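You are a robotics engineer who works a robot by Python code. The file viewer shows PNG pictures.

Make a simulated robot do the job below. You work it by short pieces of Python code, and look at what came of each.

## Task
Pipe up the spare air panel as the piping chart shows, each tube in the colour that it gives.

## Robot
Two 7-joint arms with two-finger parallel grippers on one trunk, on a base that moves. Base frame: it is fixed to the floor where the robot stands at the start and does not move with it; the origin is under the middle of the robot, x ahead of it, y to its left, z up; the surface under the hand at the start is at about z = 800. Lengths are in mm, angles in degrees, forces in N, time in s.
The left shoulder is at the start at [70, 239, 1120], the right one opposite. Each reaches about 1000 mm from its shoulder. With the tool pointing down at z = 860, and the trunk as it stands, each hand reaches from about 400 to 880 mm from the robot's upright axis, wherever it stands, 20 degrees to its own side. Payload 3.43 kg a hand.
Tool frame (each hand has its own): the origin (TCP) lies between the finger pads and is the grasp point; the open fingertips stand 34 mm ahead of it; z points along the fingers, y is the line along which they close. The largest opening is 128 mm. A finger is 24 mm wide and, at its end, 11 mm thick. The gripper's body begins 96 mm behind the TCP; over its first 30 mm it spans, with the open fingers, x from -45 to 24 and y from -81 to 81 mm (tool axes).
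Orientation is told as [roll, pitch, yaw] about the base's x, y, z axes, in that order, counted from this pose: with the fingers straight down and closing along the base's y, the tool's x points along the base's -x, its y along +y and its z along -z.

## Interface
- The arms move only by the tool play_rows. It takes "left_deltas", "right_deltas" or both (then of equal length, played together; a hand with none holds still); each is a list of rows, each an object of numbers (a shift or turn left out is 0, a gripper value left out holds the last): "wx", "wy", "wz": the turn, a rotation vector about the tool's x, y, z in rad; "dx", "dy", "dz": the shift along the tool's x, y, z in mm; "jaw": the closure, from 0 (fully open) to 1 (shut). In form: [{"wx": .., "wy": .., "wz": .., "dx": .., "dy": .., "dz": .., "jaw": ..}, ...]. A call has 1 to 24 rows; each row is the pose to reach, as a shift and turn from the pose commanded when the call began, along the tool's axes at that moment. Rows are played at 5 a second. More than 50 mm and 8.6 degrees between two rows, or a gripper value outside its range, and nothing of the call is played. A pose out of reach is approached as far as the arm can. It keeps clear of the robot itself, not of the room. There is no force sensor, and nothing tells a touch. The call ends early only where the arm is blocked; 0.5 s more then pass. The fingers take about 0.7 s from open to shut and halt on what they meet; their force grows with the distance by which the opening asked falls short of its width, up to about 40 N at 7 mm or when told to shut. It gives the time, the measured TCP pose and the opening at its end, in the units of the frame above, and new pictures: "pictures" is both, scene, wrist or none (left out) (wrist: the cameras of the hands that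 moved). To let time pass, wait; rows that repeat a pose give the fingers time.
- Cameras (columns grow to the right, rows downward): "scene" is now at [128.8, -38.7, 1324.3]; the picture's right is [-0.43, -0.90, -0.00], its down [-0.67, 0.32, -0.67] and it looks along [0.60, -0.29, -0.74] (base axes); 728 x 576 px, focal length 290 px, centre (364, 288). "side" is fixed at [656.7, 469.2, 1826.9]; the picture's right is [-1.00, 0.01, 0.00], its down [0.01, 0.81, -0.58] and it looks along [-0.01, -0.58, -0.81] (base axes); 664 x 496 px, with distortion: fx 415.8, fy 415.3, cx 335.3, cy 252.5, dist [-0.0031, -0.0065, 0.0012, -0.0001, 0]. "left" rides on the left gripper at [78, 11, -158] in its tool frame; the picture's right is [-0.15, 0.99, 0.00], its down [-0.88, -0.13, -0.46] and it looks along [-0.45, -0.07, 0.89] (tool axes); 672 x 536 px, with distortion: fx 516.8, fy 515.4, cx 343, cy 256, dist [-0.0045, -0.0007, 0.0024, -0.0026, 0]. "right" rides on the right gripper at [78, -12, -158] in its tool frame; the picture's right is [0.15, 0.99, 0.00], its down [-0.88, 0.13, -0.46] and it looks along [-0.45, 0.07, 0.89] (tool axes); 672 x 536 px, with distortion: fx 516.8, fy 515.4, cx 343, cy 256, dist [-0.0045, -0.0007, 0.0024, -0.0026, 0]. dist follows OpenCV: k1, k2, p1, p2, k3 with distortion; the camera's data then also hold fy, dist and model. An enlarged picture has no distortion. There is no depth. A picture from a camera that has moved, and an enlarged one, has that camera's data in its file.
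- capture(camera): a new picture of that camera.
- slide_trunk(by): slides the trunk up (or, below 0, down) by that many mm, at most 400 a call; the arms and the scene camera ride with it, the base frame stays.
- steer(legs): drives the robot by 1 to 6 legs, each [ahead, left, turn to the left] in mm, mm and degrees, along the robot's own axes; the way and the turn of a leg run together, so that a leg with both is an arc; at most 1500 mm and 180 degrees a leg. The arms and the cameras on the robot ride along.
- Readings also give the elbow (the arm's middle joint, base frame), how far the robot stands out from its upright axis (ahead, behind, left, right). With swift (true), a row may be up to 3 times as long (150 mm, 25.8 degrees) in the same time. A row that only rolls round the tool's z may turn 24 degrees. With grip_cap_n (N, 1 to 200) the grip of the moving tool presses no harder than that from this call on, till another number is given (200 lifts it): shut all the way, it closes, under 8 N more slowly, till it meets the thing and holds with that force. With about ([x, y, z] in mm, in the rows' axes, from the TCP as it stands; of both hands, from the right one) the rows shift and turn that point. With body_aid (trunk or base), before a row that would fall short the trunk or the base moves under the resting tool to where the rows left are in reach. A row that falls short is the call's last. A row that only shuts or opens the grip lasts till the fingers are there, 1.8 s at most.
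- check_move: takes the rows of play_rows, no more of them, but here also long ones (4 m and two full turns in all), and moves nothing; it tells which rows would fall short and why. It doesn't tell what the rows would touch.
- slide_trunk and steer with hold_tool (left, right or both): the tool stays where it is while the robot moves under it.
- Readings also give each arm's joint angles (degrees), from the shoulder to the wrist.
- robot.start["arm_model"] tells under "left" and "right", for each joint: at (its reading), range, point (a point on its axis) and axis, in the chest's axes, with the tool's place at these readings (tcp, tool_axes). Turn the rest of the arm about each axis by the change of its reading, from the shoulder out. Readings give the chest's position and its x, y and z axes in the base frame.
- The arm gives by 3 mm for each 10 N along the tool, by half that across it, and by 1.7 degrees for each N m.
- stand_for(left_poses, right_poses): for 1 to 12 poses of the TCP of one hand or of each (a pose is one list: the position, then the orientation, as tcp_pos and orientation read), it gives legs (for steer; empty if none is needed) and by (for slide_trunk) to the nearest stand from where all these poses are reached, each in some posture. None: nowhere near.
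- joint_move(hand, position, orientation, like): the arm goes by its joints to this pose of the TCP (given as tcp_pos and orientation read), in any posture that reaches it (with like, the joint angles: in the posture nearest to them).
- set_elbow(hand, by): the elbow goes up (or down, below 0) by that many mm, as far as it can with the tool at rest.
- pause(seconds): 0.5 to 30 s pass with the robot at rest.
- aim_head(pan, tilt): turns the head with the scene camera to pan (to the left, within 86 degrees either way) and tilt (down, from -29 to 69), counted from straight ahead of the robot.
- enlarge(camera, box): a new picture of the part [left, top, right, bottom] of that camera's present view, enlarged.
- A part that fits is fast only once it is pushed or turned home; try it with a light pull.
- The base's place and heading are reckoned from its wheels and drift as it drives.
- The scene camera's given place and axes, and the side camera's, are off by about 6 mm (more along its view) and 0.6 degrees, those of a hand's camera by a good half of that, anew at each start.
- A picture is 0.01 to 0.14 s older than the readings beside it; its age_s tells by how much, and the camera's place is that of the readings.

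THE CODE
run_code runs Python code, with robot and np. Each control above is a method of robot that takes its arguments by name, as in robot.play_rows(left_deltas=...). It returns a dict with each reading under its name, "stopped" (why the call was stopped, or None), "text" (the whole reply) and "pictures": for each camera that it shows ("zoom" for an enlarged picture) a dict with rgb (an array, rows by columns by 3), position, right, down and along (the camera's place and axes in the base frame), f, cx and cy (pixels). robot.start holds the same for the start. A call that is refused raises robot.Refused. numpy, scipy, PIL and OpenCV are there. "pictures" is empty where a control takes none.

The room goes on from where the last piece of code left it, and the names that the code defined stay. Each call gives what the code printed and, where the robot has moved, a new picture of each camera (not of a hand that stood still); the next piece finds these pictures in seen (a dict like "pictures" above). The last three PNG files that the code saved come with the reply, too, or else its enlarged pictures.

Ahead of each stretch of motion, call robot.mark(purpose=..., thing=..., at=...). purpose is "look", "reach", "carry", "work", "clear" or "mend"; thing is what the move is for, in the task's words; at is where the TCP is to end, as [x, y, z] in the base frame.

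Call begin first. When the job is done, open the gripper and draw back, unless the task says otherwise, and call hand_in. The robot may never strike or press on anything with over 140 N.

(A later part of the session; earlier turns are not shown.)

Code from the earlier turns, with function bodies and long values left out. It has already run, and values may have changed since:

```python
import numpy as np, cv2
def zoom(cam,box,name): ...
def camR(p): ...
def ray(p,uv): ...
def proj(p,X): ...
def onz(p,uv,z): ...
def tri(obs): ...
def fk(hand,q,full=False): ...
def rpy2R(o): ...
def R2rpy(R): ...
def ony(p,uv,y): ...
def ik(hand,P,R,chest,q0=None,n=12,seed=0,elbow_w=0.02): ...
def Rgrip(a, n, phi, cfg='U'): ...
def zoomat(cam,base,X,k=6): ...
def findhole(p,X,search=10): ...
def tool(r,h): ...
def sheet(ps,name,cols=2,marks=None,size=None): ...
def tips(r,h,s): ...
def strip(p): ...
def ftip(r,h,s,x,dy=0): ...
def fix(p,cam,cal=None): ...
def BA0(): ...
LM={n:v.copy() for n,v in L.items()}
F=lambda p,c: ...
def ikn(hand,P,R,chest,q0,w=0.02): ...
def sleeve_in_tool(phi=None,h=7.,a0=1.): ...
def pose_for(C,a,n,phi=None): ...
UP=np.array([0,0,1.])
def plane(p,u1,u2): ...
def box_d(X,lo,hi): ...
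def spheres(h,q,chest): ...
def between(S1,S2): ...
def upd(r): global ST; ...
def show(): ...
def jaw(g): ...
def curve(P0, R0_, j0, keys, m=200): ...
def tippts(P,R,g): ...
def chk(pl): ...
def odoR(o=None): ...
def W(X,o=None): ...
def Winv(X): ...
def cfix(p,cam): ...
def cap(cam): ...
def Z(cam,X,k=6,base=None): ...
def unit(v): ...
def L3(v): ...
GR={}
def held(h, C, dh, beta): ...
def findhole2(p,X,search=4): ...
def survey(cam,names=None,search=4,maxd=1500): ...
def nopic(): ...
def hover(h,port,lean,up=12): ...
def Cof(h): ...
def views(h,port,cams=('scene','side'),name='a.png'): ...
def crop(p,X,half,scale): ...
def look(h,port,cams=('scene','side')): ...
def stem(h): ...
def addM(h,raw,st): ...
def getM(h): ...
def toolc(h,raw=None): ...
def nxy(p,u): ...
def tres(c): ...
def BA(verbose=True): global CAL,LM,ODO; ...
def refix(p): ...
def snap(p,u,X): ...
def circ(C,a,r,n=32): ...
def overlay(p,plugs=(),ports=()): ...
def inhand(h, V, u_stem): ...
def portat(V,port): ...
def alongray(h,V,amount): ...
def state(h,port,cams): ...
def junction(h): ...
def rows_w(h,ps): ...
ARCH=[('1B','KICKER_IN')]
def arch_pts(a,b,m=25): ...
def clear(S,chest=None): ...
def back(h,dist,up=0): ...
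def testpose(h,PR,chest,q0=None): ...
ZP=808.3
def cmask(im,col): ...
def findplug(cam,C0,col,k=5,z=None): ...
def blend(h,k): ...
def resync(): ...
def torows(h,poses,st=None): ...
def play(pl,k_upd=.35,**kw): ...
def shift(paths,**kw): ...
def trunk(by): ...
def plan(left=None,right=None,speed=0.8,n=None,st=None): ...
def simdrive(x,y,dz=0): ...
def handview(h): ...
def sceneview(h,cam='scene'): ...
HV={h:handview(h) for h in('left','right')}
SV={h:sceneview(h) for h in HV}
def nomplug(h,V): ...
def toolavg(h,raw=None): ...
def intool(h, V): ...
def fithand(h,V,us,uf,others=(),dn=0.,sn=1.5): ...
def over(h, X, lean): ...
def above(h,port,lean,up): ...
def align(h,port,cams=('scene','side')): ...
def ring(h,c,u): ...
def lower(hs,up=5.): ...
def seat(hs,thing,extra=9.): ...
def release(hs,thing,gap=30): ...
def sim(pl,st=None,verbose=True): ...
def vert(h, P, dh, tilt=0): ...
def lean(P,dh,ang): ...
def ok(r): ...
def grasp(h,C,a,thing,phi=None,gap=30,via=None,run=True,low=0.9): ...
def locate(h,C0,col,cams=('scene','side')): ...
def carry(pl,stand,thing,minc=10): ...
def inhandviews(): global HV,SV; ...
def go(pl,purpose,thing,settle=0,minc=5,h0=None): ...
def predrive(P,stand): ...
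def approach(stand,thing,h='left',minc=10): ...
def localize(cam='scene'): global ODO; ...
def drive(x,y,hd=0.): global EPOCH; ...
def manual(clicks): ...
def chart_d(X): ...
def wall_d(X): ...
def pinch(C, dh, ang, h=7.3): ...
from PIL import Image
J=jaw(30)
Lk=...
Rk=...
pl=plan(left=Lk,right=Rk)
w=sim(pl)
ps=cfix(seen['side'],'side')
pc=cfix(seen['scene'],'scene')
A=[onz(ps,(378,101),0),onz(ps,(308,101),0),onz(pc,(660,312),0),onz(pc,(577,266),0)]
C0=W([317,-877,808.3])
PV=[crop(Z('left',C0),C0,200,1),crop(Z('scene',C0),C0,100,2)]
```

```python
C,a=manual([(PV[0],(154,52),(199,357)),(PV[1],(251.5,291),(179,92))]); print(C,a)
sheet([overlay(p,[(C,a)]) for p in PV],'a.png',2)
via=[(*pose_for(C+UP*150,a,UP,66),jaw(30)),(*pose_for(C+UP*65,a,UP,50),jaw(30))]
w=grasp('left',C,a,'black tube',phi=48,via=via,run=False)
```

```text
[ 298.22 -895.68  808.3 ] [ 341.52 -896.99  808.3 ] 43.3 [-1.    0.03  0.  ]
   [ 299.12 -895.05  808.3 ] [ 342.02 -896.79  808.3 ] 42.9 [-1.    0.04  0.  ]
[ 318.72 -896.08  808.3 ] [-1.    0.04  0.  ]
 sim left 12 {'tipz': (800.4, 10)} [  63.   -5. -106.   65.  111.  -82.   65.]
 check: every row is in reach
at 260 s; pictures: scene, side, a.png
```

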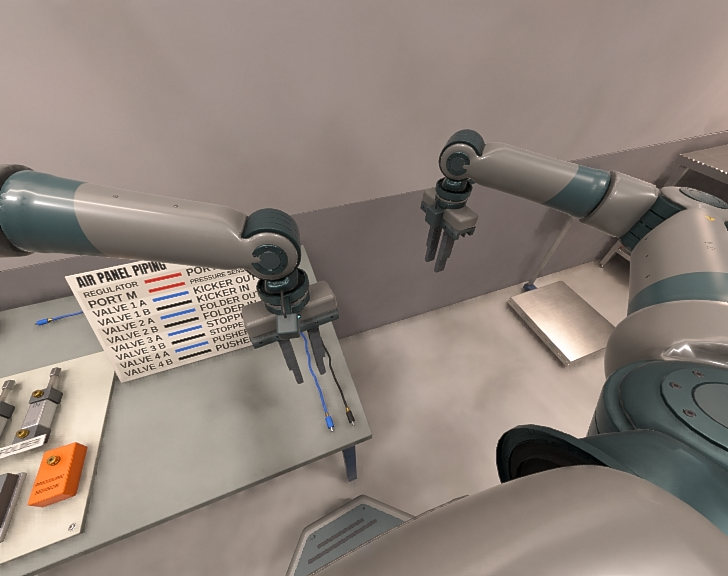

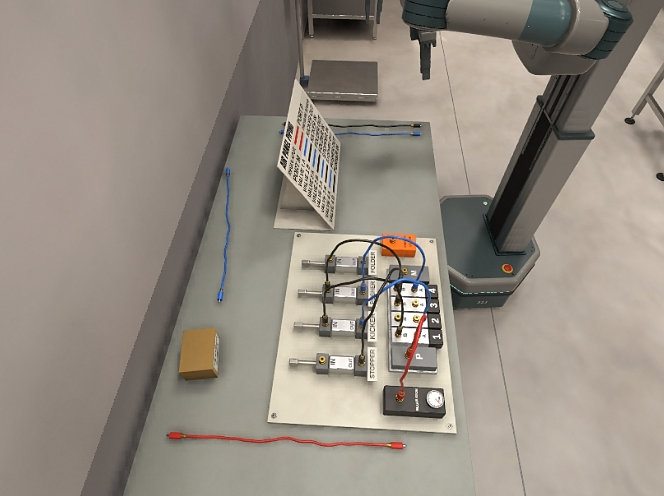

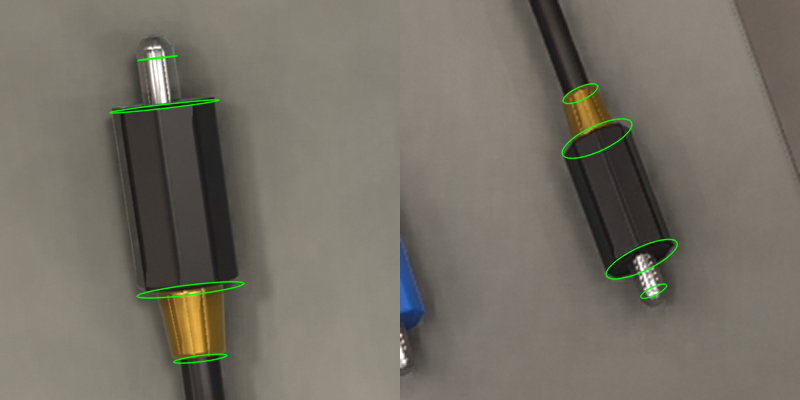

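```python
grasp('left',C,a,'black tube',phi=48,via=via)
CL,aL=C,a
C2=W([827,-896,808.3])
Lk=[(*held('left',C+[4,0,26],a,14),None),(*held('left',C+[22,4,80],a,48),None)]
Rk=[(*vert('right',[640,-1080,1060],(1,-1),8),jaw(30)),(*pose_for(C2+[0,-12,165],[1,-.05,0],UP,62),jaw(30))]
pl=plan(left=Lk,right=Rk); w=sim(pl); r=chk(pl)
```

```text
sim left 12 {'tipz': (800.4, 10)} [  63.   -5. -106.   65.  111.  -82.   65.]
 check: every row is in reach
  left err [0.55 1.3  0.5 ] 0.18 gap 30.2
  gap 13.5
  in tool: along 1.11 normal 0.43 side -0.55
 sim left 16 {'tipz': (801.4, 0)} [  78.   -3. -112.  111.   65.  -78.  118.]
 sim right 16 {} [  77.   15.  -87.   54.   60.  -63. -132.]
 check: every row is in reach
at 263 s; pictures: scene, left, side
```

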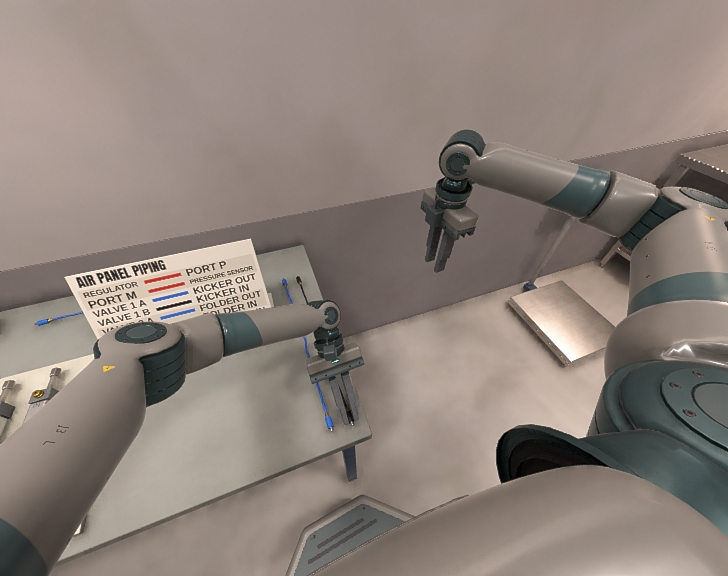

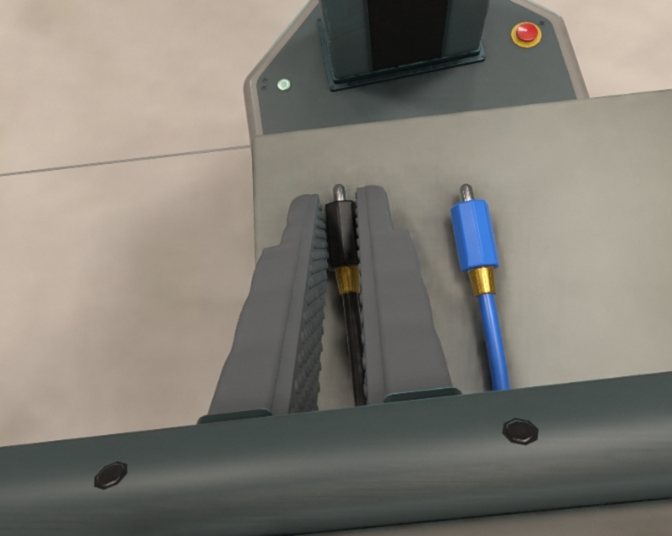

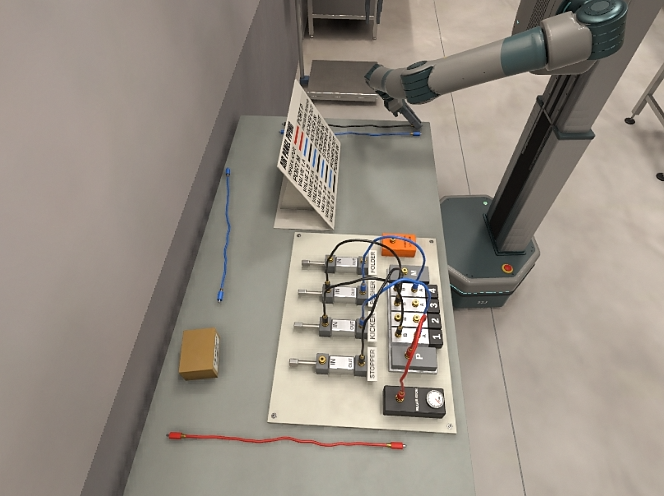

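```python
go(pl,'reach','black tube',h0='right')
PV=[crop(Z('right',C2),C2,260,1),crop(Z('scene',C2),C2,130,2)]
sheet(PV,'a.png',2); show()
```

```text
sim left 16 {'tipz': (801.4, 0)} [  78.   -3. -112.  111.   65.  -78.  118.]
 sim right 16 {} [  77.   15.  -87.   54.   60.  -63. -132.]
 check: every row is in reach
  left err [-0.01  0.14 -1.42] 0.15 gap 13.5
  right err [ 0.82 -2.02 -0.95] 0.15 gap 29.3
left [ 331.1 -891.6  915.5] [ 0.1 -5.9 -2. ] gap 13.5 q [  88.   -9. -122.  111.   70.  -65.  124.] elb [ 432. -630. 1319.]
right [ 823.9 -925.5 1001. ] [  0.1  28.  177.3] gap 29.3 q [  75.   18.  -81.   57.   55.  -66. -132.] elb [  430. -1109.  1245.]
base [-49.2, -782.5, 1.0] chest [-45.3, -783.0, 1348.8] t 267.8
at 268 s; pictures: scene, right, left, side, a.png
```

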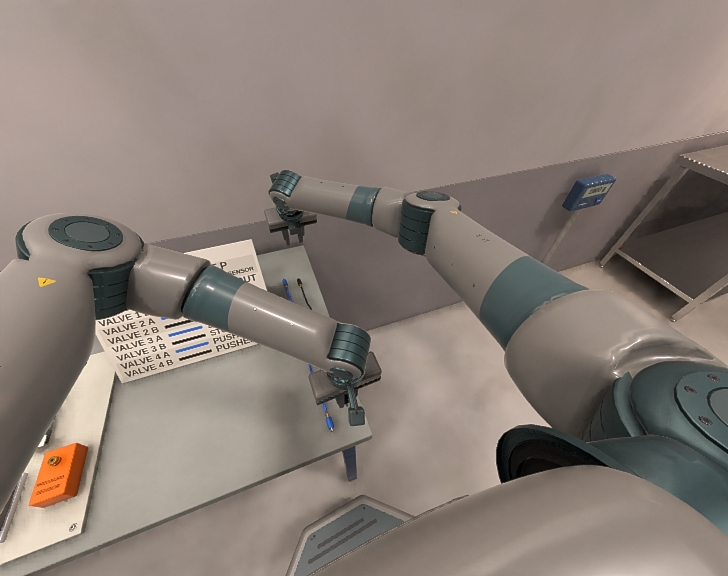

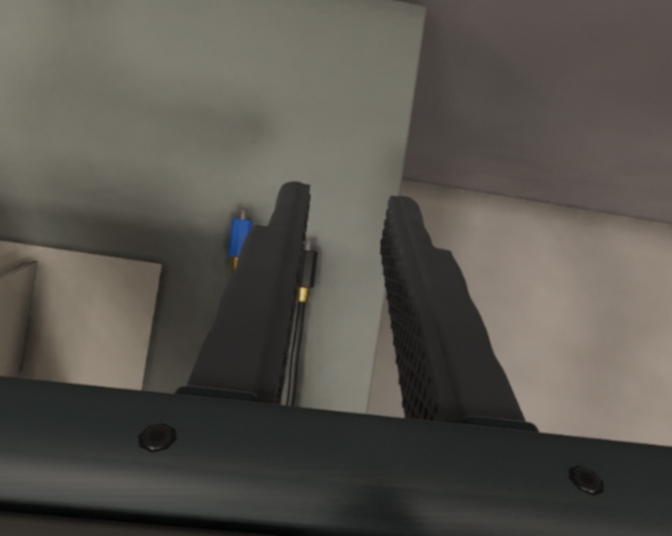

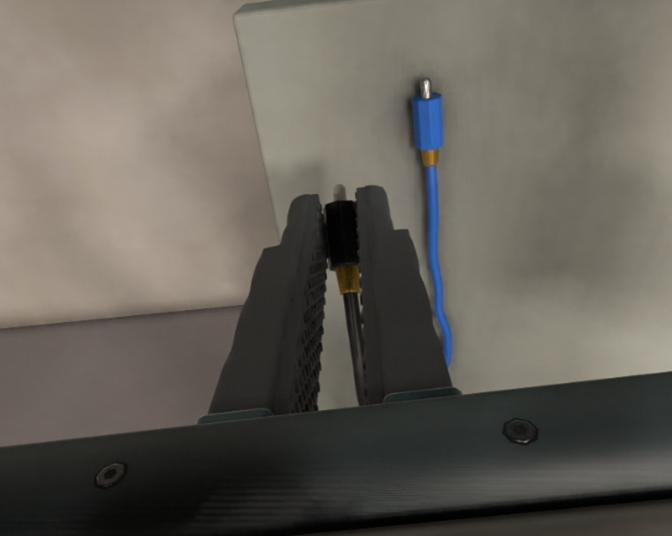

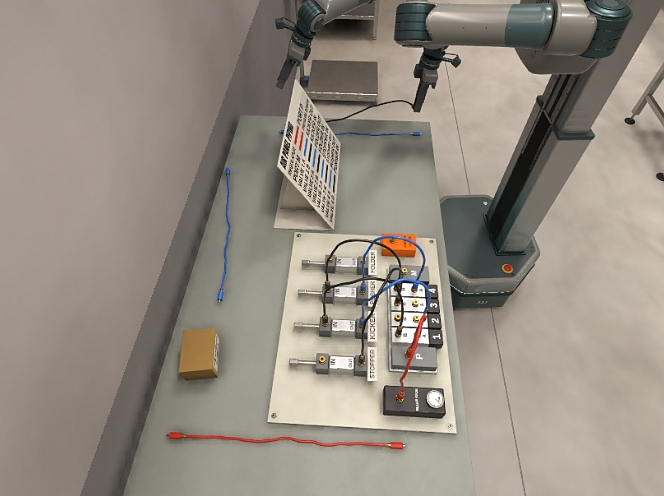

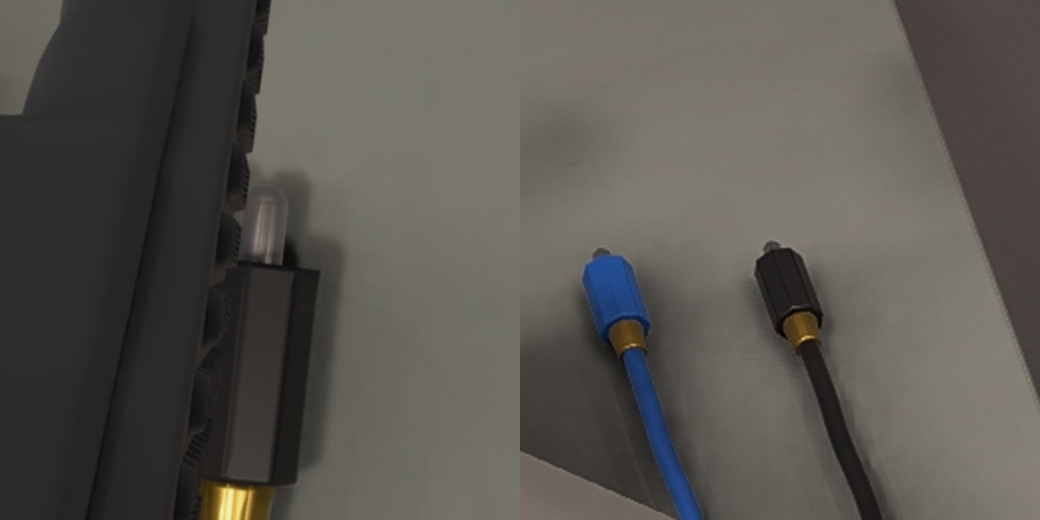

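```python
C2=onz(PV[0],(258,375),ZP); print(C2)
PV=[crop(Z('right',C2),C2,260,1),crop(Z('scene',C2),C2,65,4)]
sheet(PV,'a.png',2)
```

```text
[ 815.87 -912.56  808.3 ]
at 268 s; pictures: a.png
```

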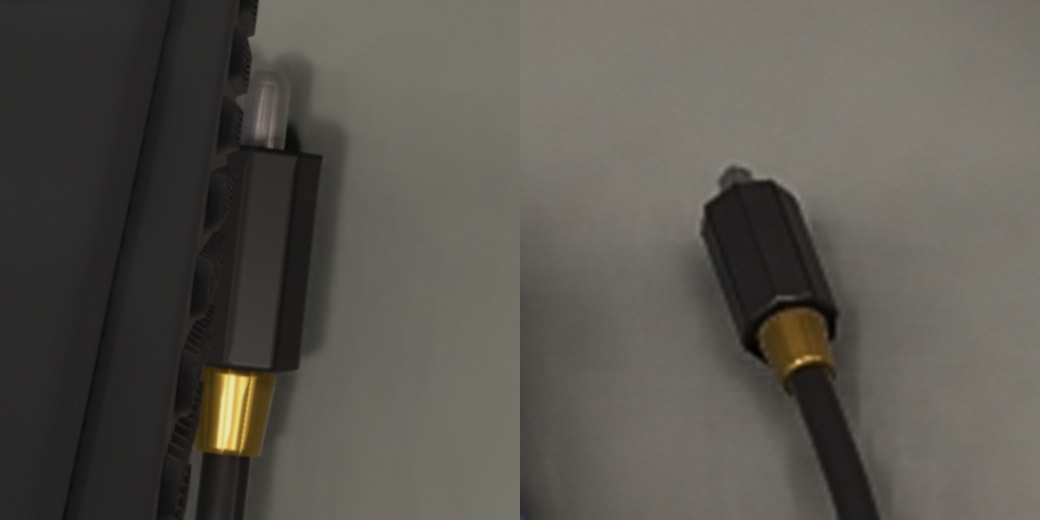

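```python
C,a=manual([(PV[0],(268,92),(227,455)),(PV[1],(216,184),(288,376))]); print(C,a)
sheet([overlay(p,[(C,a)]) for p in PV],'a.png',2)
via=[(*pose_for(C+UP*65+[0,-5,0],a,UP,46),jaw(30))]
w=grasp('right',C,a,'black tube',phi=42,via=via,run=False)
```

```text
[ 835.64 -911.91  808.3 ] [ 792.86 -910.53  808.3 ] 42.8 [ 1.   -0.03  0.  ]
   [ 834.99 -910.54  808.3 ] [ 792.87 -909.27  808.3 ] 42.1 [ 1.   -0.03  0.  ]
[ 815.59 -910.61  808.3 ] [ 1.   -0.03  0.  ]
 sim right 8 {'tipz': (800.4, 6), 'chart': (22.0, 5)} [  57.   15.  -85.   55.   15.  -44. -105.]
 check: every row is in reach
at 268 s; pictures: scene, side, a.png
```

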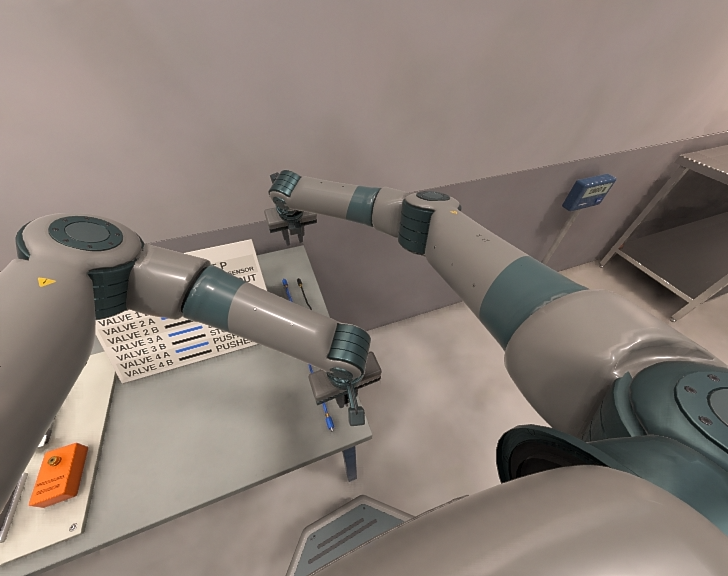

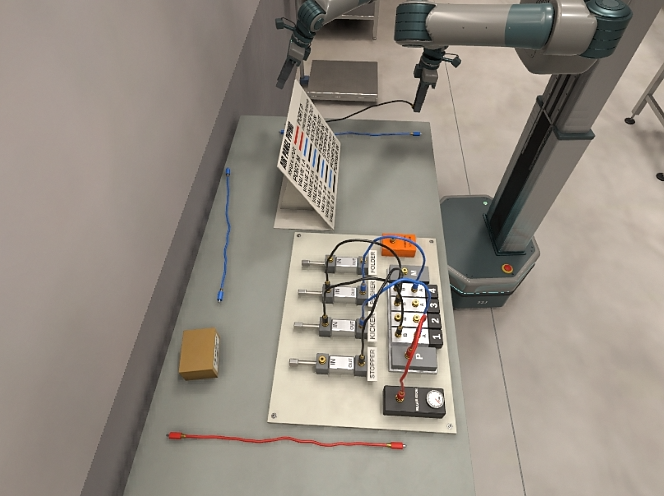

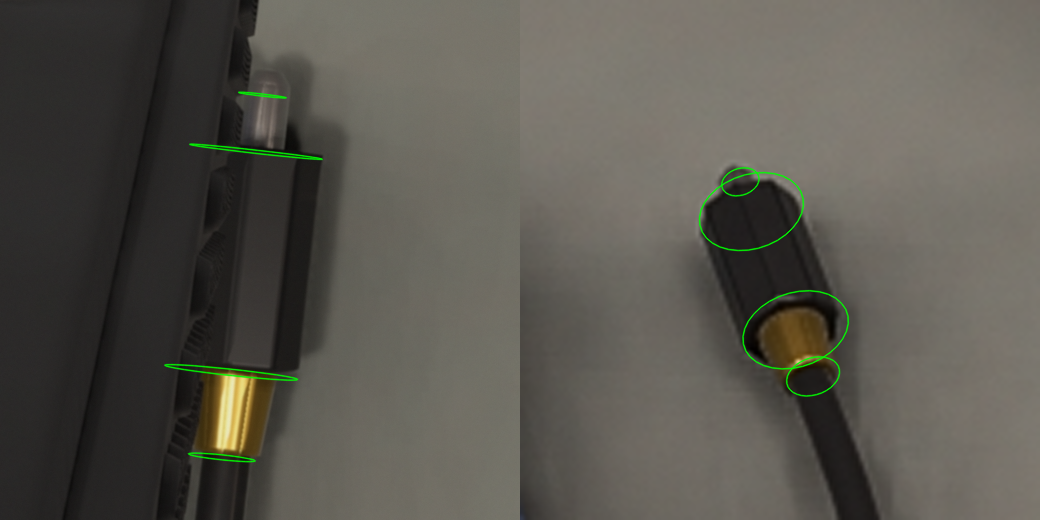

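```python
grasp('right',C,a,'black tube',phi=42,via=via)
CR,aR=C,a
WS=(-100,-140)
PL=predrive(W([480,-22,1165]),WS); PR=predrive(W([655,-211,1165]),WS); print(PL,PR)
cl=Cof('left')
Lk=[(*held('left',cl+[8,2,22],aL,52),None),(*held('left',cl+[50,25,95],(-1,0),66),None),(*held('left',[470,-780,1100],(-1,0),76),None),(*held('left',PL,(-1,0),80),None)]
Rk=[(*held('right',CR+[-6,-3,28],aR,14),None),(*held('right',CR+[-45,-25,130],(1,-.25),48),None),(*held('right',[735,-925,1080],(.6,-1),74),None),(*held('right',PR,(-.1,-1),90),None)]
pl=plan(left=Lk,right=Rk); w=sim(pl); r=chk(pl)
print([int(np.linalg.norm(l[0]-r_[0])) for l,r_ in zip(pl['left'],pl['right'])])
```

```text
sim right 8 {'tipz': (800.4, 6), 'chart': (22.0, 5)} [  57.   15.  -85.   55.   15.  -44. -105.]
 check: every row is in reach
  right err [-3.46  1.64 -0.47] 0.29 gap 29.3
  gap 13.4
  in tool: along 2.38 normal 0.62 side 0.61
[ 533.34 -680.26 1165.  ] [ 708.32 -869.28 1165.  ]
 sim left 24 {'chest': (22.0, 5)} [ 110.   29. -110.  134.   59.  -81.  109.]
 sim right 24 {'ikerr': (-76.0, 23), 'lim': (1.0, 17), 'tipz': (805.2, 0), 'chart': (22.0, 0)} [ 90.   4. -49.   3.  91. -97. -86.]
 sim both 24 {'gap': (20.0, 8)} 
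 check: right hand would fall short: row 10, 11, 12, 13, 14, 15, 16, 17 (row 10: the arm is stretched; short by 18.0 mm and 6.0 degrees; another posture of the arm reaches the last pose; with body_aid the robot looks for a place from which the rows are in reach)
[473, 470, 467, 461, 452, 441, 430, 419, 408, 398, 388, 378, 368, 359, 351, 343, 337, 330, 322, 314, 306, 298, 292, 289]
at 270 s; pictures: scene, right, side
```

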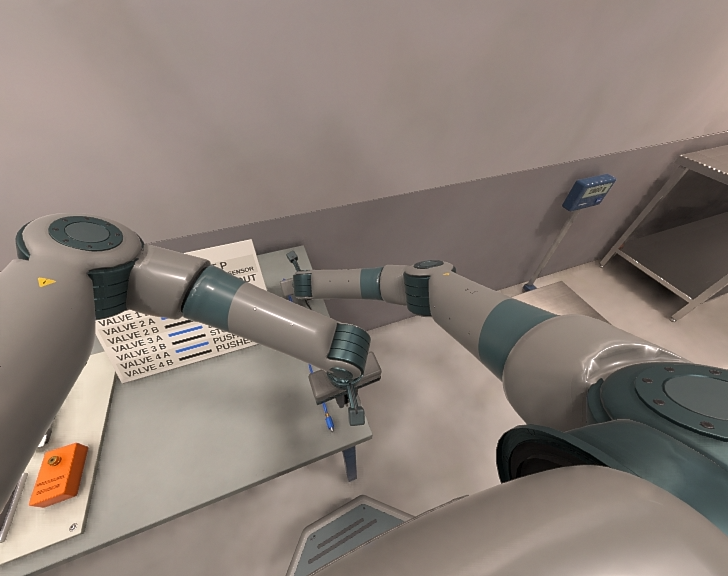

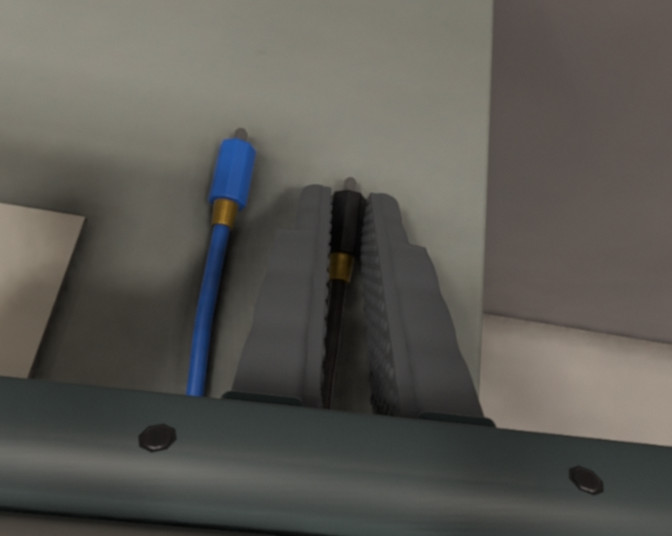

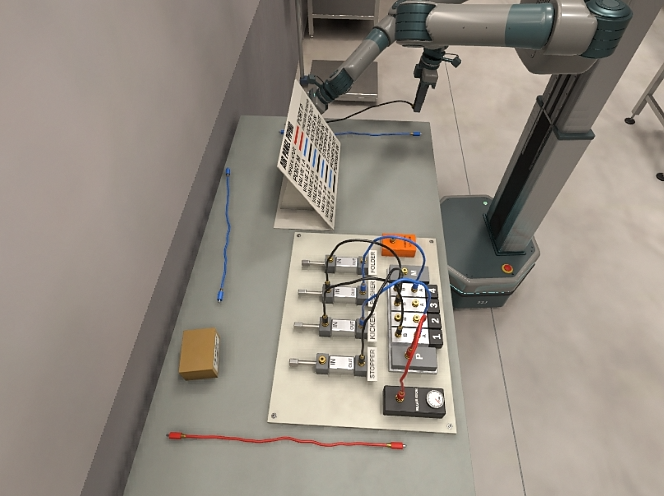

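```python
am=robot.start['arm_model']['right']; print({k:(v if k!='joints' else None) for k,v in am.items()} if isinstance(am,dict) else am)
print(am)
for bx,by in[(-100,-140),(-60,-140),(-60,-100),(-30,-100),(-60,-60),(-100,-60)]:
    ch=[bx+3,by,1345]; print(bx,by)
    for up in (0,150):
        testpose('left',held('left',W(LM['2B'])+UP*(16+up),(-1,0),90),ch,[90,20,-110,120,30,-90,100])
        testpose('right',held('right',W(LM['FOLDER_IN'])+UP*(16+up),(-.3,-1),90),ch,[70,20,-70,50,90,-80,-70])
```

```text
{'at': [43.4, 95.16, -16.31, 127.85, -69.65, 108.63, -141.43], 'range': [[-66.0, 170.0], [-23.0, 147.0], [-147.0, 147.0], [2.0, 144.0], [-164.0, 164.0], [-115.0, 115.0], [-172.0, 172.0]], 'point': [[66.6, -160.9, 0.9], [66.6, -237.1, 1.1], [58.6, -365.1, 9.7], [69.0, -664.5, 44.8], [164.8, -626.9, 90.4], [334.1, -491.4, 163.9], [334.3, -491.6, 108.9]], 'axis': [[0.0, -1.0, 0.0021], [-0.7245, -0.0014, -0.6893], [-0.062, -0.9958, 0.0672], [-0.4555, 0.0881, 0.8859], [0.7393, 0.5919, 0.3212], [-0.6235, 0.7818, -0.0057], [0.005, -0.0034, -1.0]], 'slides': [False, False, False, False, False, False, False], 'tcp': [335.2, -492.2, -72.1], 'tool_axes': [[-1.0, 0.0, -0.005], [0.0, 1.0, -0.0034], [0.005, -0.0034, -1.0]]}
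{'at': [43.4, 95.16, -16.31, 127.85, -69.65, 108.63, -141.43], 'range': [[-66.0, 170.0], [-23.0, 147.0], [-147.0, 147.0], [2.0, 144.0], [-164.0, 164.0], [-115.0, 115.0], [-172.0, 172.0]], 'point': [[66.6, -160.9, 0.9], [66.6, -237.1, 1.1], [58.6, -365.1, 9.7], [69.0, -664.5, 44.8], [164.8, -626.9, 90.4], [334.1, -491.4, 163.9], [334.3, -491.6, 108.9]], 'axis': [[0.0, -1.0, 0.0021], [-0.7245, -0.0014, -0.6893], [-0.062, -0.9958, 0.0672], [-0.4555, 0.0881, 0.8859], [0.7393, 0.5919, 0.3212], [-0.6235, 0.7818, -0.0057], [0.005, -0.0034, -1.0]], 'slides': [False, False, False, False, False, False, False], 'tcp': [335.2, -492.2, -72.1], 'tool_axes': [[-1.0, 0.0, -0.005], [0.0, 1.0, -0.0034], [0.005, -0.0034, -1.0]]}
-100 -140
left [ -97. -140. 1345.] err 0.0 [ 49.  31. -93. 118.   0. -87.  92.] elb [ 260.  296. 1095.] {'REG': 50, '1A': 20, '4B': 62, '4A': 10, '3B': 63}
right [ -97. -140. 1345.] err 0.0 [ 53.  24. -56.  59.  88. -59. -58.] elb [ 301. -527. 1117.] {'chart': 35}
left [ -97. -140. 1345.] err 0.0 [ 73.  31. -99. 133.  21. -98. 101.] elb [ 336.  296. 1232.] {}
right [ -97. -140. 1345.] err 0.0 [ 64.  31. -61.  73.  92. -65. -42.] elb [ 321. -572. 1194.] {}
-60 -140
left [ -57. -140. 1345.] err 0.0 [  57.   30. -107.  123.    1.  -92.  104.] elb [ 330.  289. 1128.] {'REG': 50, '1A': 20, '4B': 62, '4A': 10, '3B': 63}
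right [ -57. -140. 1345.] err 0.0 [ 49.  29. -57.  71.  85. -57. -50.] elb [ 316. -561. 1108.] {'chart': 35}
left [ -57. -140. 1345.] err 0.0 [  75.   30. -104.  138.   20. -103.  107.] elb [ 383.  285. 1238.] {}
right [ -57. -140. 1345.] err 0.0 [ 62.  35. -62.  84.  90. -62. -36.] elb [ 341. -601. 1190.] {}
-60 -100
left [ -57. -100. 1345.] err 0.0 [ 47.  26. -95. 121.  -2. -95.  94.] elb [ 303.  299. 1074.] {'REG': 50, '1A': 20, '4B': 62, '4A': 10, '3B': 63}
right [ -57. -100. 1345.] err 0.0 [ 49.  32. -56.  71.  89. -58. -55.] elb [ 307. -542. 1113.] {'chart': 35}
left [ -57. -100. 1345.] err 0.0 [  80.   22. -108.  135.   25. -103.  115.] elb [ 411.  272. 1264.] {}
right [ -57. -100. 1345.] err 0.0 [ 61.  38. -60.  83.  93. -64. -40.] elb [ 328. -582. 1192.] {}
-30 -100
left [ -27. -100. 1345.] err 0.0 [  53.   25. -105.  124.   -1.  -99.  103.] elb [ 357.  291. 1097.] {'chest': 56, 'REG': 50, '1A': 20, '4B': 62, '4A': 10, '3B': 63}
right [ -27. -100. 1345.] err 0.0 [ 46.  35. -57.  78.  87. -57. -50.] elb [ 317. -563. 1109.] {'chart': 35}
left [ -27. -100. 1345.] err 0.0 [  82.   19. -113.  139.   26. -107.  122.] elb [ 449.  251. 1275.] {'chest': 45}
right [ -27. -100. 1345.] err 0.0 [ 60.  42. -61.  90.  92. -62. -36.] elb [ 341. -601. 1191.] {}
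-60 -60
left [ -57.  -60. 1345.] err 0.0 [ 49.  20. -97. 117.  -1. -97.  96.] elb [ 321.  298. 1073.] {'REG': 50, '1A': 20, '4B': 62, '4A': 10, '3B': 63}
right [ -57.  -60. 1345.] err 0.0 [ 48.  34. -53.  69.  91. -61. -59.] elb [ 297. -517. 1114.] {'chart': 35}
left [ -57.  -60. 1345.] err 0.0 [  83.   15. -111.  131.   29. -103.  120.] elb [ 428.  260. 1284.] {}
right [ -57.  -60. 1345.] err 0.0 [ 61.  41. -59.  82.  95. -65. -45.] elb [ 314. -559. 1195.] {}
-100 -60
left [ -97.  -60. 1345.] err 0.0 [  57.   19. -102.  112.    5.  -92.  102.] elb [ 316.  293. 1117.] {'REG': 50, '1A': 20, '4B': 62, '4A': 10, '3B': 63}
right [ -97.  -60. 1345.] err 0.0 [ 51.  29. -51.  57.  91. -64. -66.] elb [ 287. -480. 1121.] {'chart': 35}
left [ -97.  -60. 1345.] err 0.0 [  80.   18. -106.  126.   27.  -99.  111.] elb [ 380.  281. 1267.] {}
right [ -97.  -60. 1345.] err 0.0 [ 63.  36. -58.  71.  96. -68. -50.] elb [ 300. -529. 1199.] {}
at 270 s; pictures: none, as the robot has not moved
```

```python
WS=(-90,-100)
PL=predrive(W([480,-22,1160]),WS); PR=predrive(W([650,-211,1160]),WS); print(PL,PR)
Lk=[(*held('left',cl+[14,3,18],aL,50),None),(*held('left',cl+[65,30,80],(-1,0),56),None),(*held('left',[470,-790,1080],(-1,0),68),None),(*held('left',PL,(-1,0),80),None)]
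Rk=[(*held('right',CR+[-8,-3,28],aR,14),None),(*held('right',CR+[-70,-35,120],(1,-.5),42),None),(*held('right',[690,-945,1070],(.35,-1),68),None),(*held('right',PR,(-.25,-1),90),None)]
pl=plan(left=Lk,right=Rk); w=sim(pl); r=chk(pl)
print([int(np.linalg.norm(l[0]-r_[0])) for l,r_ in zip(pl['left'],pl['right'])])
```

```text
[ 523.34 -720.26 1160.  ] [ 693.32 -909.28 1160.  ]
 sim left 24 {} [ 109.   23. -108.  132.   60.  -84.  114.]
 sim right 24 {'tipz': (805.4, 0), 'chart': (21.0, 0)} [ 71.  36. -55.  80.  96. -77. -39.]
 check: every row is in reach
[471, 465, 457, 447, 432, 415, 397, 380, 366, 353, 341, 330, 320, 311, 305, 300, 297, 295, 292, 290, 287, 285, 284, 283]
at 270 s; pictures: scene, side
```

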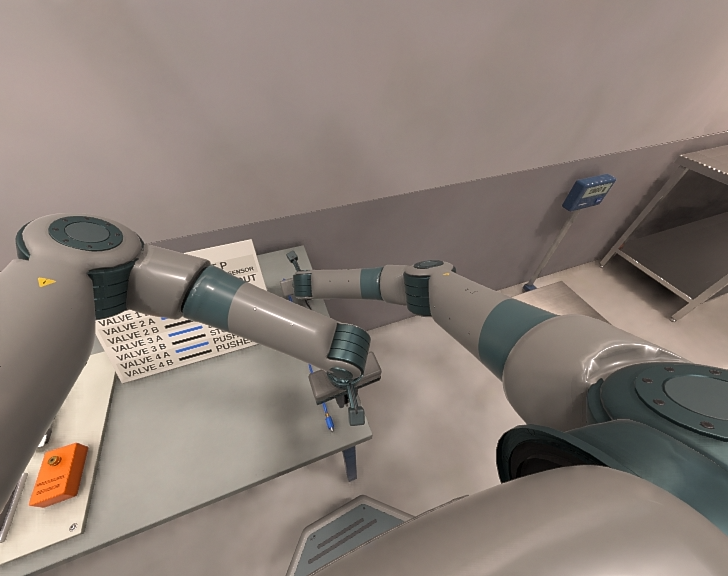

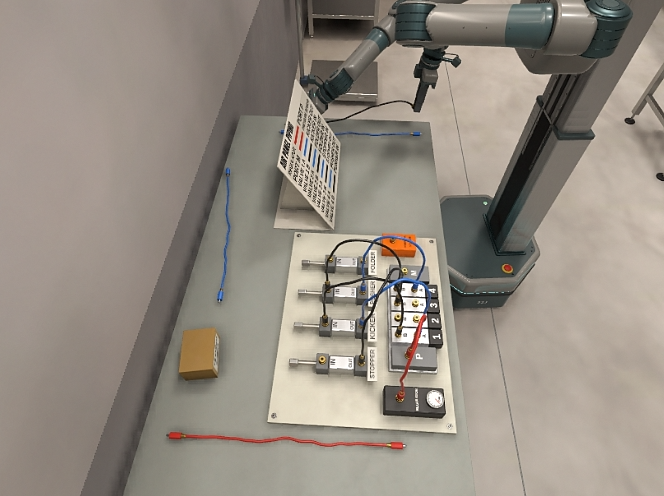

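```python
carry(pl,WS,'black tube to valve 2 B and FOLDER IN'); show(); inhandviews()
```

```text
sim left 24 {} [ 109.   23. -108.  132.   60.  -84.  114.]
 sim right 24 {'tipz': (805.4, 0), 'chart': (21.0, 0)} [ 71.  36. -55.  80.  96. -77. -39.]
 check: every row is in reach
  left err [-0.92  1.06  0.63] 0.31 gap 13.5
  right err [0.06 0.21 0.26] 0.28 gap 13.4
 drive {('left', '4A'): 53}
 base [-95.2, -86.9, 0.7]
 odo [-1.51 -6.79  0.1 ] n 8 res max 0.19
left [ 456.7  -26.9 1180.9] [ -0.1 -38.2  -0.4] gap 13.5 q [ 120.   18. -118.  132.   62.  -73.  120.] elb [ 339.  261. 1540.]
right [ 643.2 -241.3 1178.8] [  0.2 -41.9  75.6] gap 13.4 q [ 69.  36. -49.  82.  93. -80. -37.] elb [ 324. -558. 1236.]
base [-95.2, -86.9, 0.7] chest [-87.8, -86.6, 1346.1] t 279.4
at 279 s; pictures: scene, right, left, side, a.png
```

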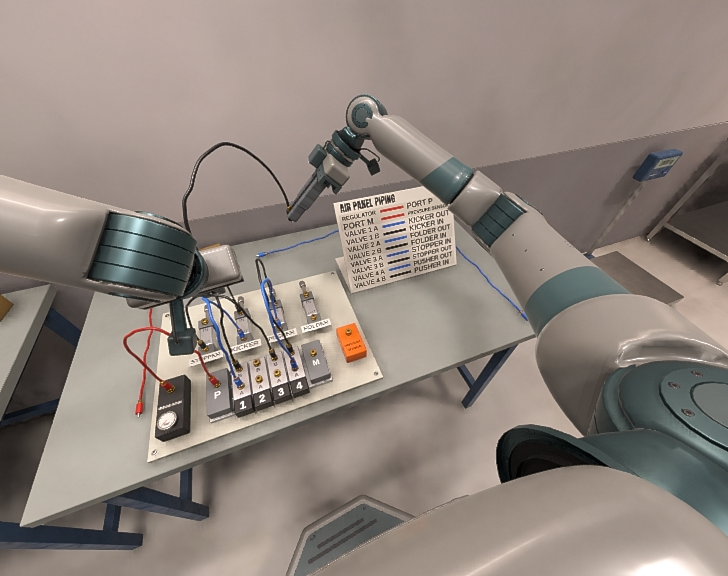

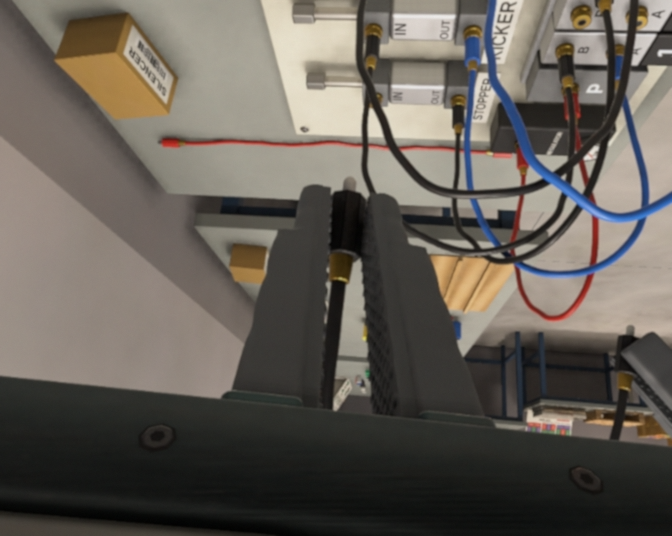

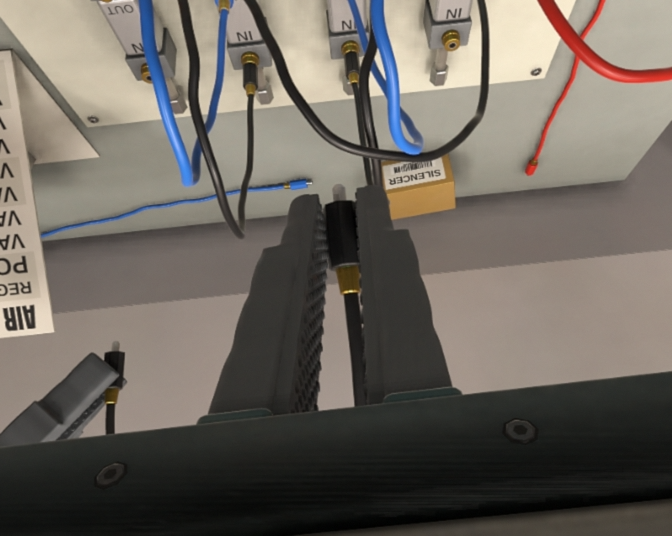

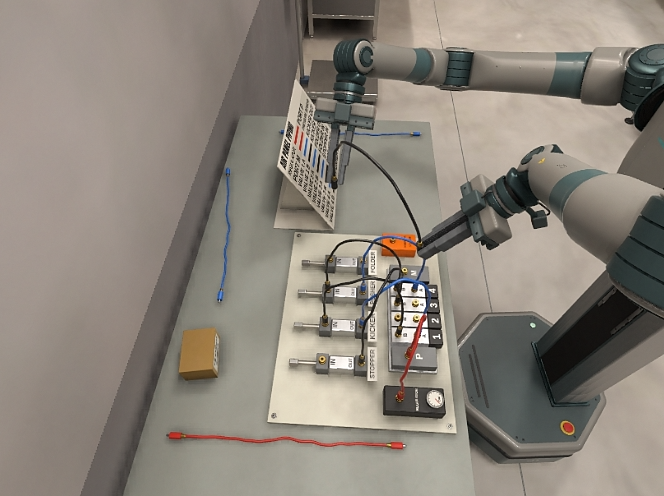

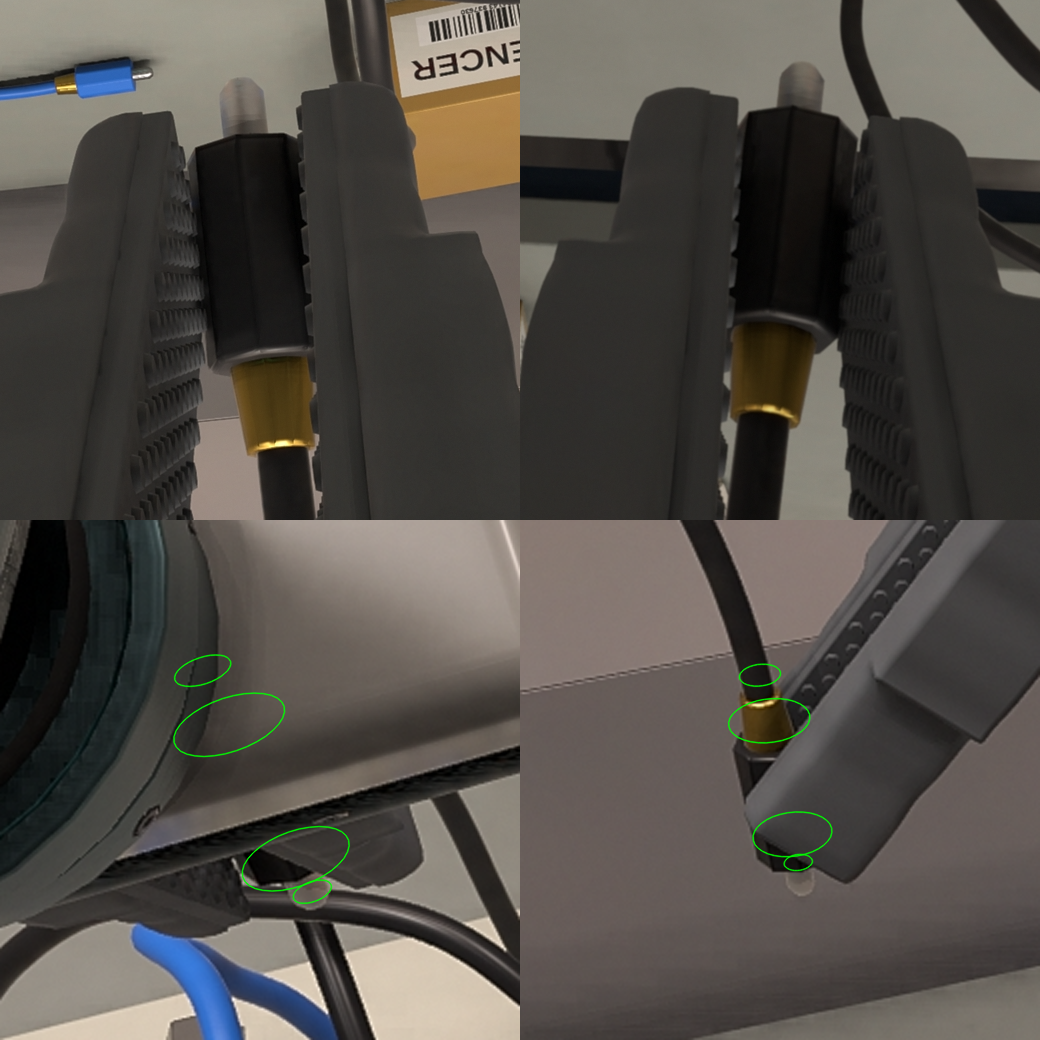

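```python
cl=Cof('left'); SL=crop(Z('side',cl),cl,65,4); SL2=crop(Z('right',cl),cl,260,1); cr=Cof('right'); SR2=crop(Z('left',cr),cr,260,1)
sheet([overlay(SL,[nomplug('left',HV['left'])]),overlay(SL2,[nomplug('left',HV['left'])]),overlay(SR2,[nomplug('right',HV['right'])])],'a.png',3)
```

```text
at 279 s; pictures: a.png
```

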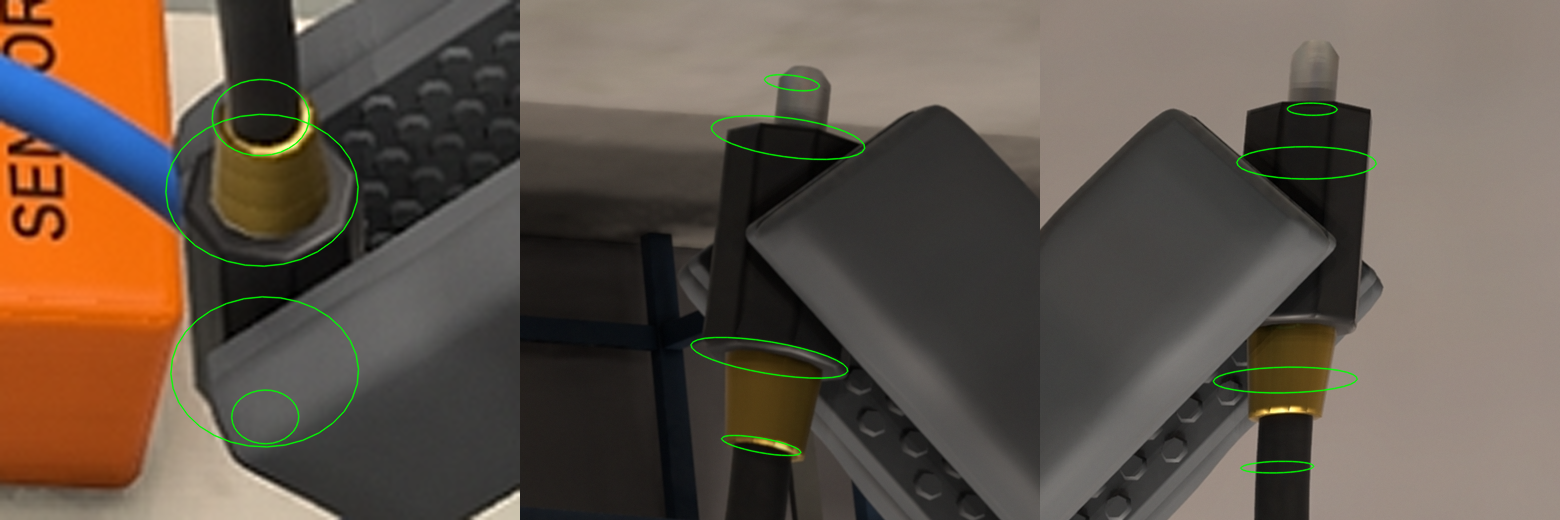

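```python
fithand('left',HV['left'],(241,99),(280,452),[(SL2,(284,87),(244,452)),(SL,None,(265,117))],dn=.5,sn=1.2)
fithand('right',HV['right'],(280,82),(243,418),[(SV['right'],(280,360),(239,181)),(SR2,(274,60),(245,415))],dn=.6,sn=1.2)
lL,lR=(-1,.03),(-.3,-1)
X=W(LM['2B'])
Lk=[(*held('left',X+[-45,0,235],lL,84),None),(*over('left',X+[-42,0,130],lL),None),(*over('left',X+[-8,0,48],lL),None),(*above('left','2B',lL,12),None)]
Rk=[(*above('right','FOLDER_IN',lR,225),None),(*above('right','FOLDER_IN',lR,130),None),(*above('right','FOLDER_IN',lR,48),None),(*above('right','FOLDER_IN',lR,12),None)]
pl=plan(left=Lk,right=Rk,speed=.6); w=sim(pl); r=chk(pl)
```

```text
left along,side,normal [-0.35 -0.05  1.59] yaw,pitch [0.39 1.74] pose off [ 0.55  0.44 -0.69] res 1.7
right along,side,normal [ 3.47 -0.03  0.13] yaw,pitch [0.06 1.02] pose off [-0.2   0.44 -1.21] res 1.9
 sim left 12 {'lim': (4.0, 2), 'tip_panel': (14.0, 11), 'f_1B': (16.0, 11), 'f_1A': (17.0, 10), 'f_3B': (16.0, 10), '1A': (20.0, 11), '4A': (16.0, 11)} [  79.   15. -131.  119.   12.  -88.  130.]
 sim right 12 {'tip_panel': (19.0, 11)} [ 51.  29. -53.  65.  89. -62. -58.]
 check: every row is in reach
at 279 s; pictures: scene, side
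```

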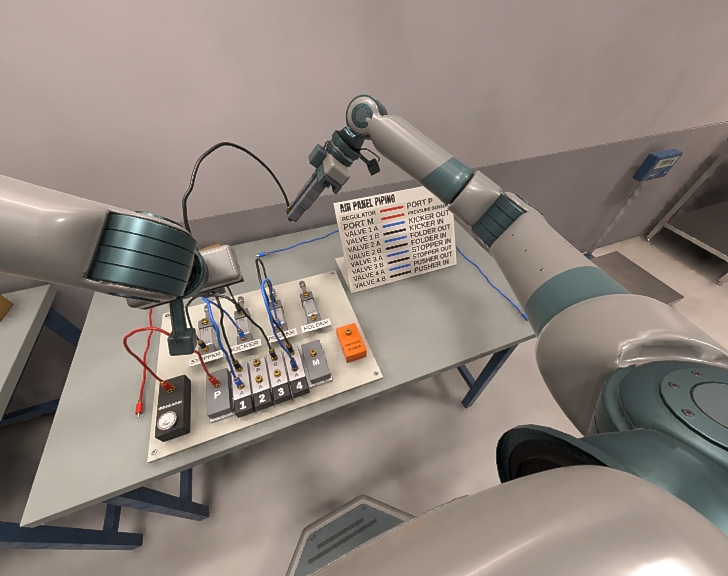

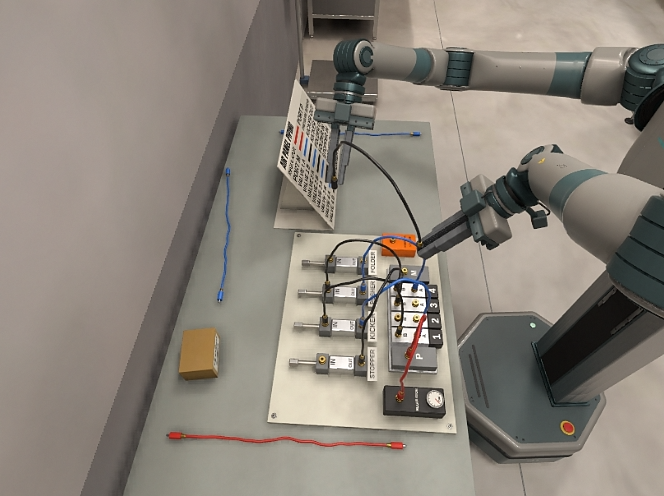

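```python
import cv2
def ovarch(cam,box,path=None):
    p=cfix(robot.enlarge(camera=cam,box=box)['pictures']['zoom'],cam); im=p['rgb'].copy()
    for (a_,b_) in ARCH:
        U=proj(p,arch_pts(a_,b_,40)[:-2])
        for u in U: cv2.circle(im,(int(u[0]),int(u[1])),2,(0,255,0) if a_!='3B' else (255,255,0),-1)
    if path is not None:
        for u in proj(p,np.array(path)): cv2.circle(im,(int(u[0]),int(u[1])),3,(255,0,255),-1)
    return im
pth=[P+R@GR['left']['stem'] for P,R,J in pl['left']]
Image.fromarray(ovarch('side',[310,215,450,380],pth)).save('a.png')
Image.fromarray(ovarch('scene',[170,270,320,410],pth)).save('b.png')
Image.fromarray(ovarch('right',[340,0,672,330],pth)).save('c.png')
```

```text
at 279 s; pictures: a.png, b.png, c.png
```

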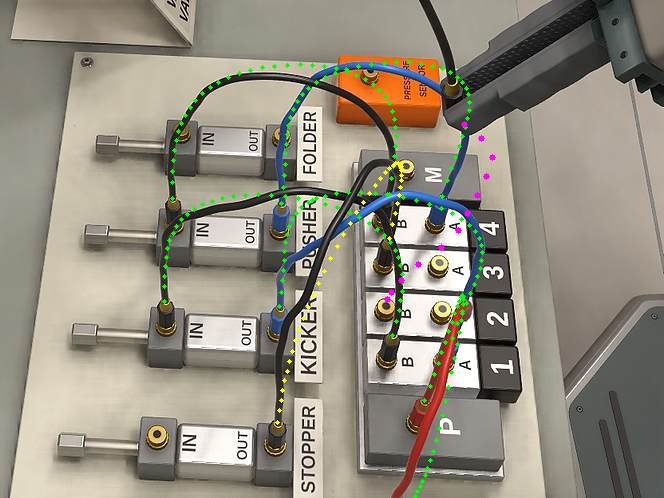

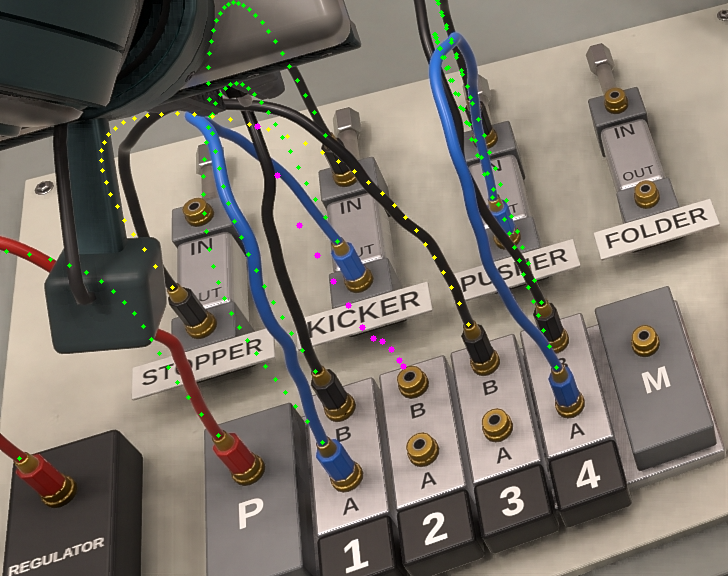

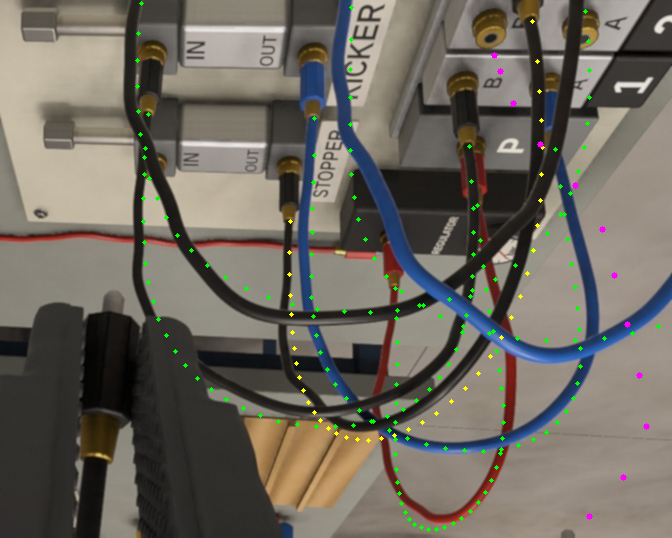

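```python
lL=(-1,-.03)
Lk=[(*held('left',X+[-40,-10,235],lL,78),None),(*held('left',X+[-40,-10,145],lL,85),None),(*over('left',X+[-8,-3,48],lL),None),(*above('left','2B',lL,12),None)]
pl=plan(left=Lk,right=Rk,speed=.55)
go(pl,'carry','black tube to valve 2 B and FOLDER IN',settle=1)
sheet(align('left','2B')+align('right','FOLDER_IN'),'a.png',3); show()
```

```text
sim left 14 {'tip_panel': (14.0, 12), 'f_1B': (17.0, 12), 'f_1A': (20.0, 11), 'f_3B': (13.0, 10), '1A': (24.0, 12), '4A': (10.0, 12)} [  79.   13. -130.  118.   15.  -90.  131.]
 sim right 14 {'tip_panel': (19.0, 12)} [ 51.  29. -53.  65.  89. -61. -58.]
 check: every row is in reach
  left err [-0.12 -1.64 -0.76] 0.33 gap 13.5
  right err [ 0.59 -0.39 -1.11] 0.29 gap 13.4
left port-stem [ -0.12  -0.15 -11.01] tilt [-0.1   0.18] seen-vs-reading [-0.16  1.21 -0.47] port-cmd [  0.05   0.49 -11.73]
    scene ring at [152. 112.]
    side ring at [225. 118.]
right port-stem [  0.47   0.4  -11.35] tilt [0.01 0.3 ] seen-vs-reading [-0.6   0.06 -0.13] port-cmd [ -0.21   0.06 -11.66]
    scene ring at [185. 102.]
    side ring at [206. 101.]
left [461.5 -31.1 908.5] [ -0.3 -49.7   2.2] gap 13.5 q [  76.   15. -127.  118.   13.  -91.  127.] elb [ 376.  243. 1230.]
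right [ 654.2 -241.3  915.8] [  0.  -43.3  73.3] gap 13.4 q [ 50.  30. -52.  67.  88. -62. -57.] elb [ 289. -517. 1118.]
base [-92.0, -89.3, 0.9] chest [-88.3, -89.5, 1349.0] t 283.3
at 283 s; pictures: scene, right, left, side, a.png
```

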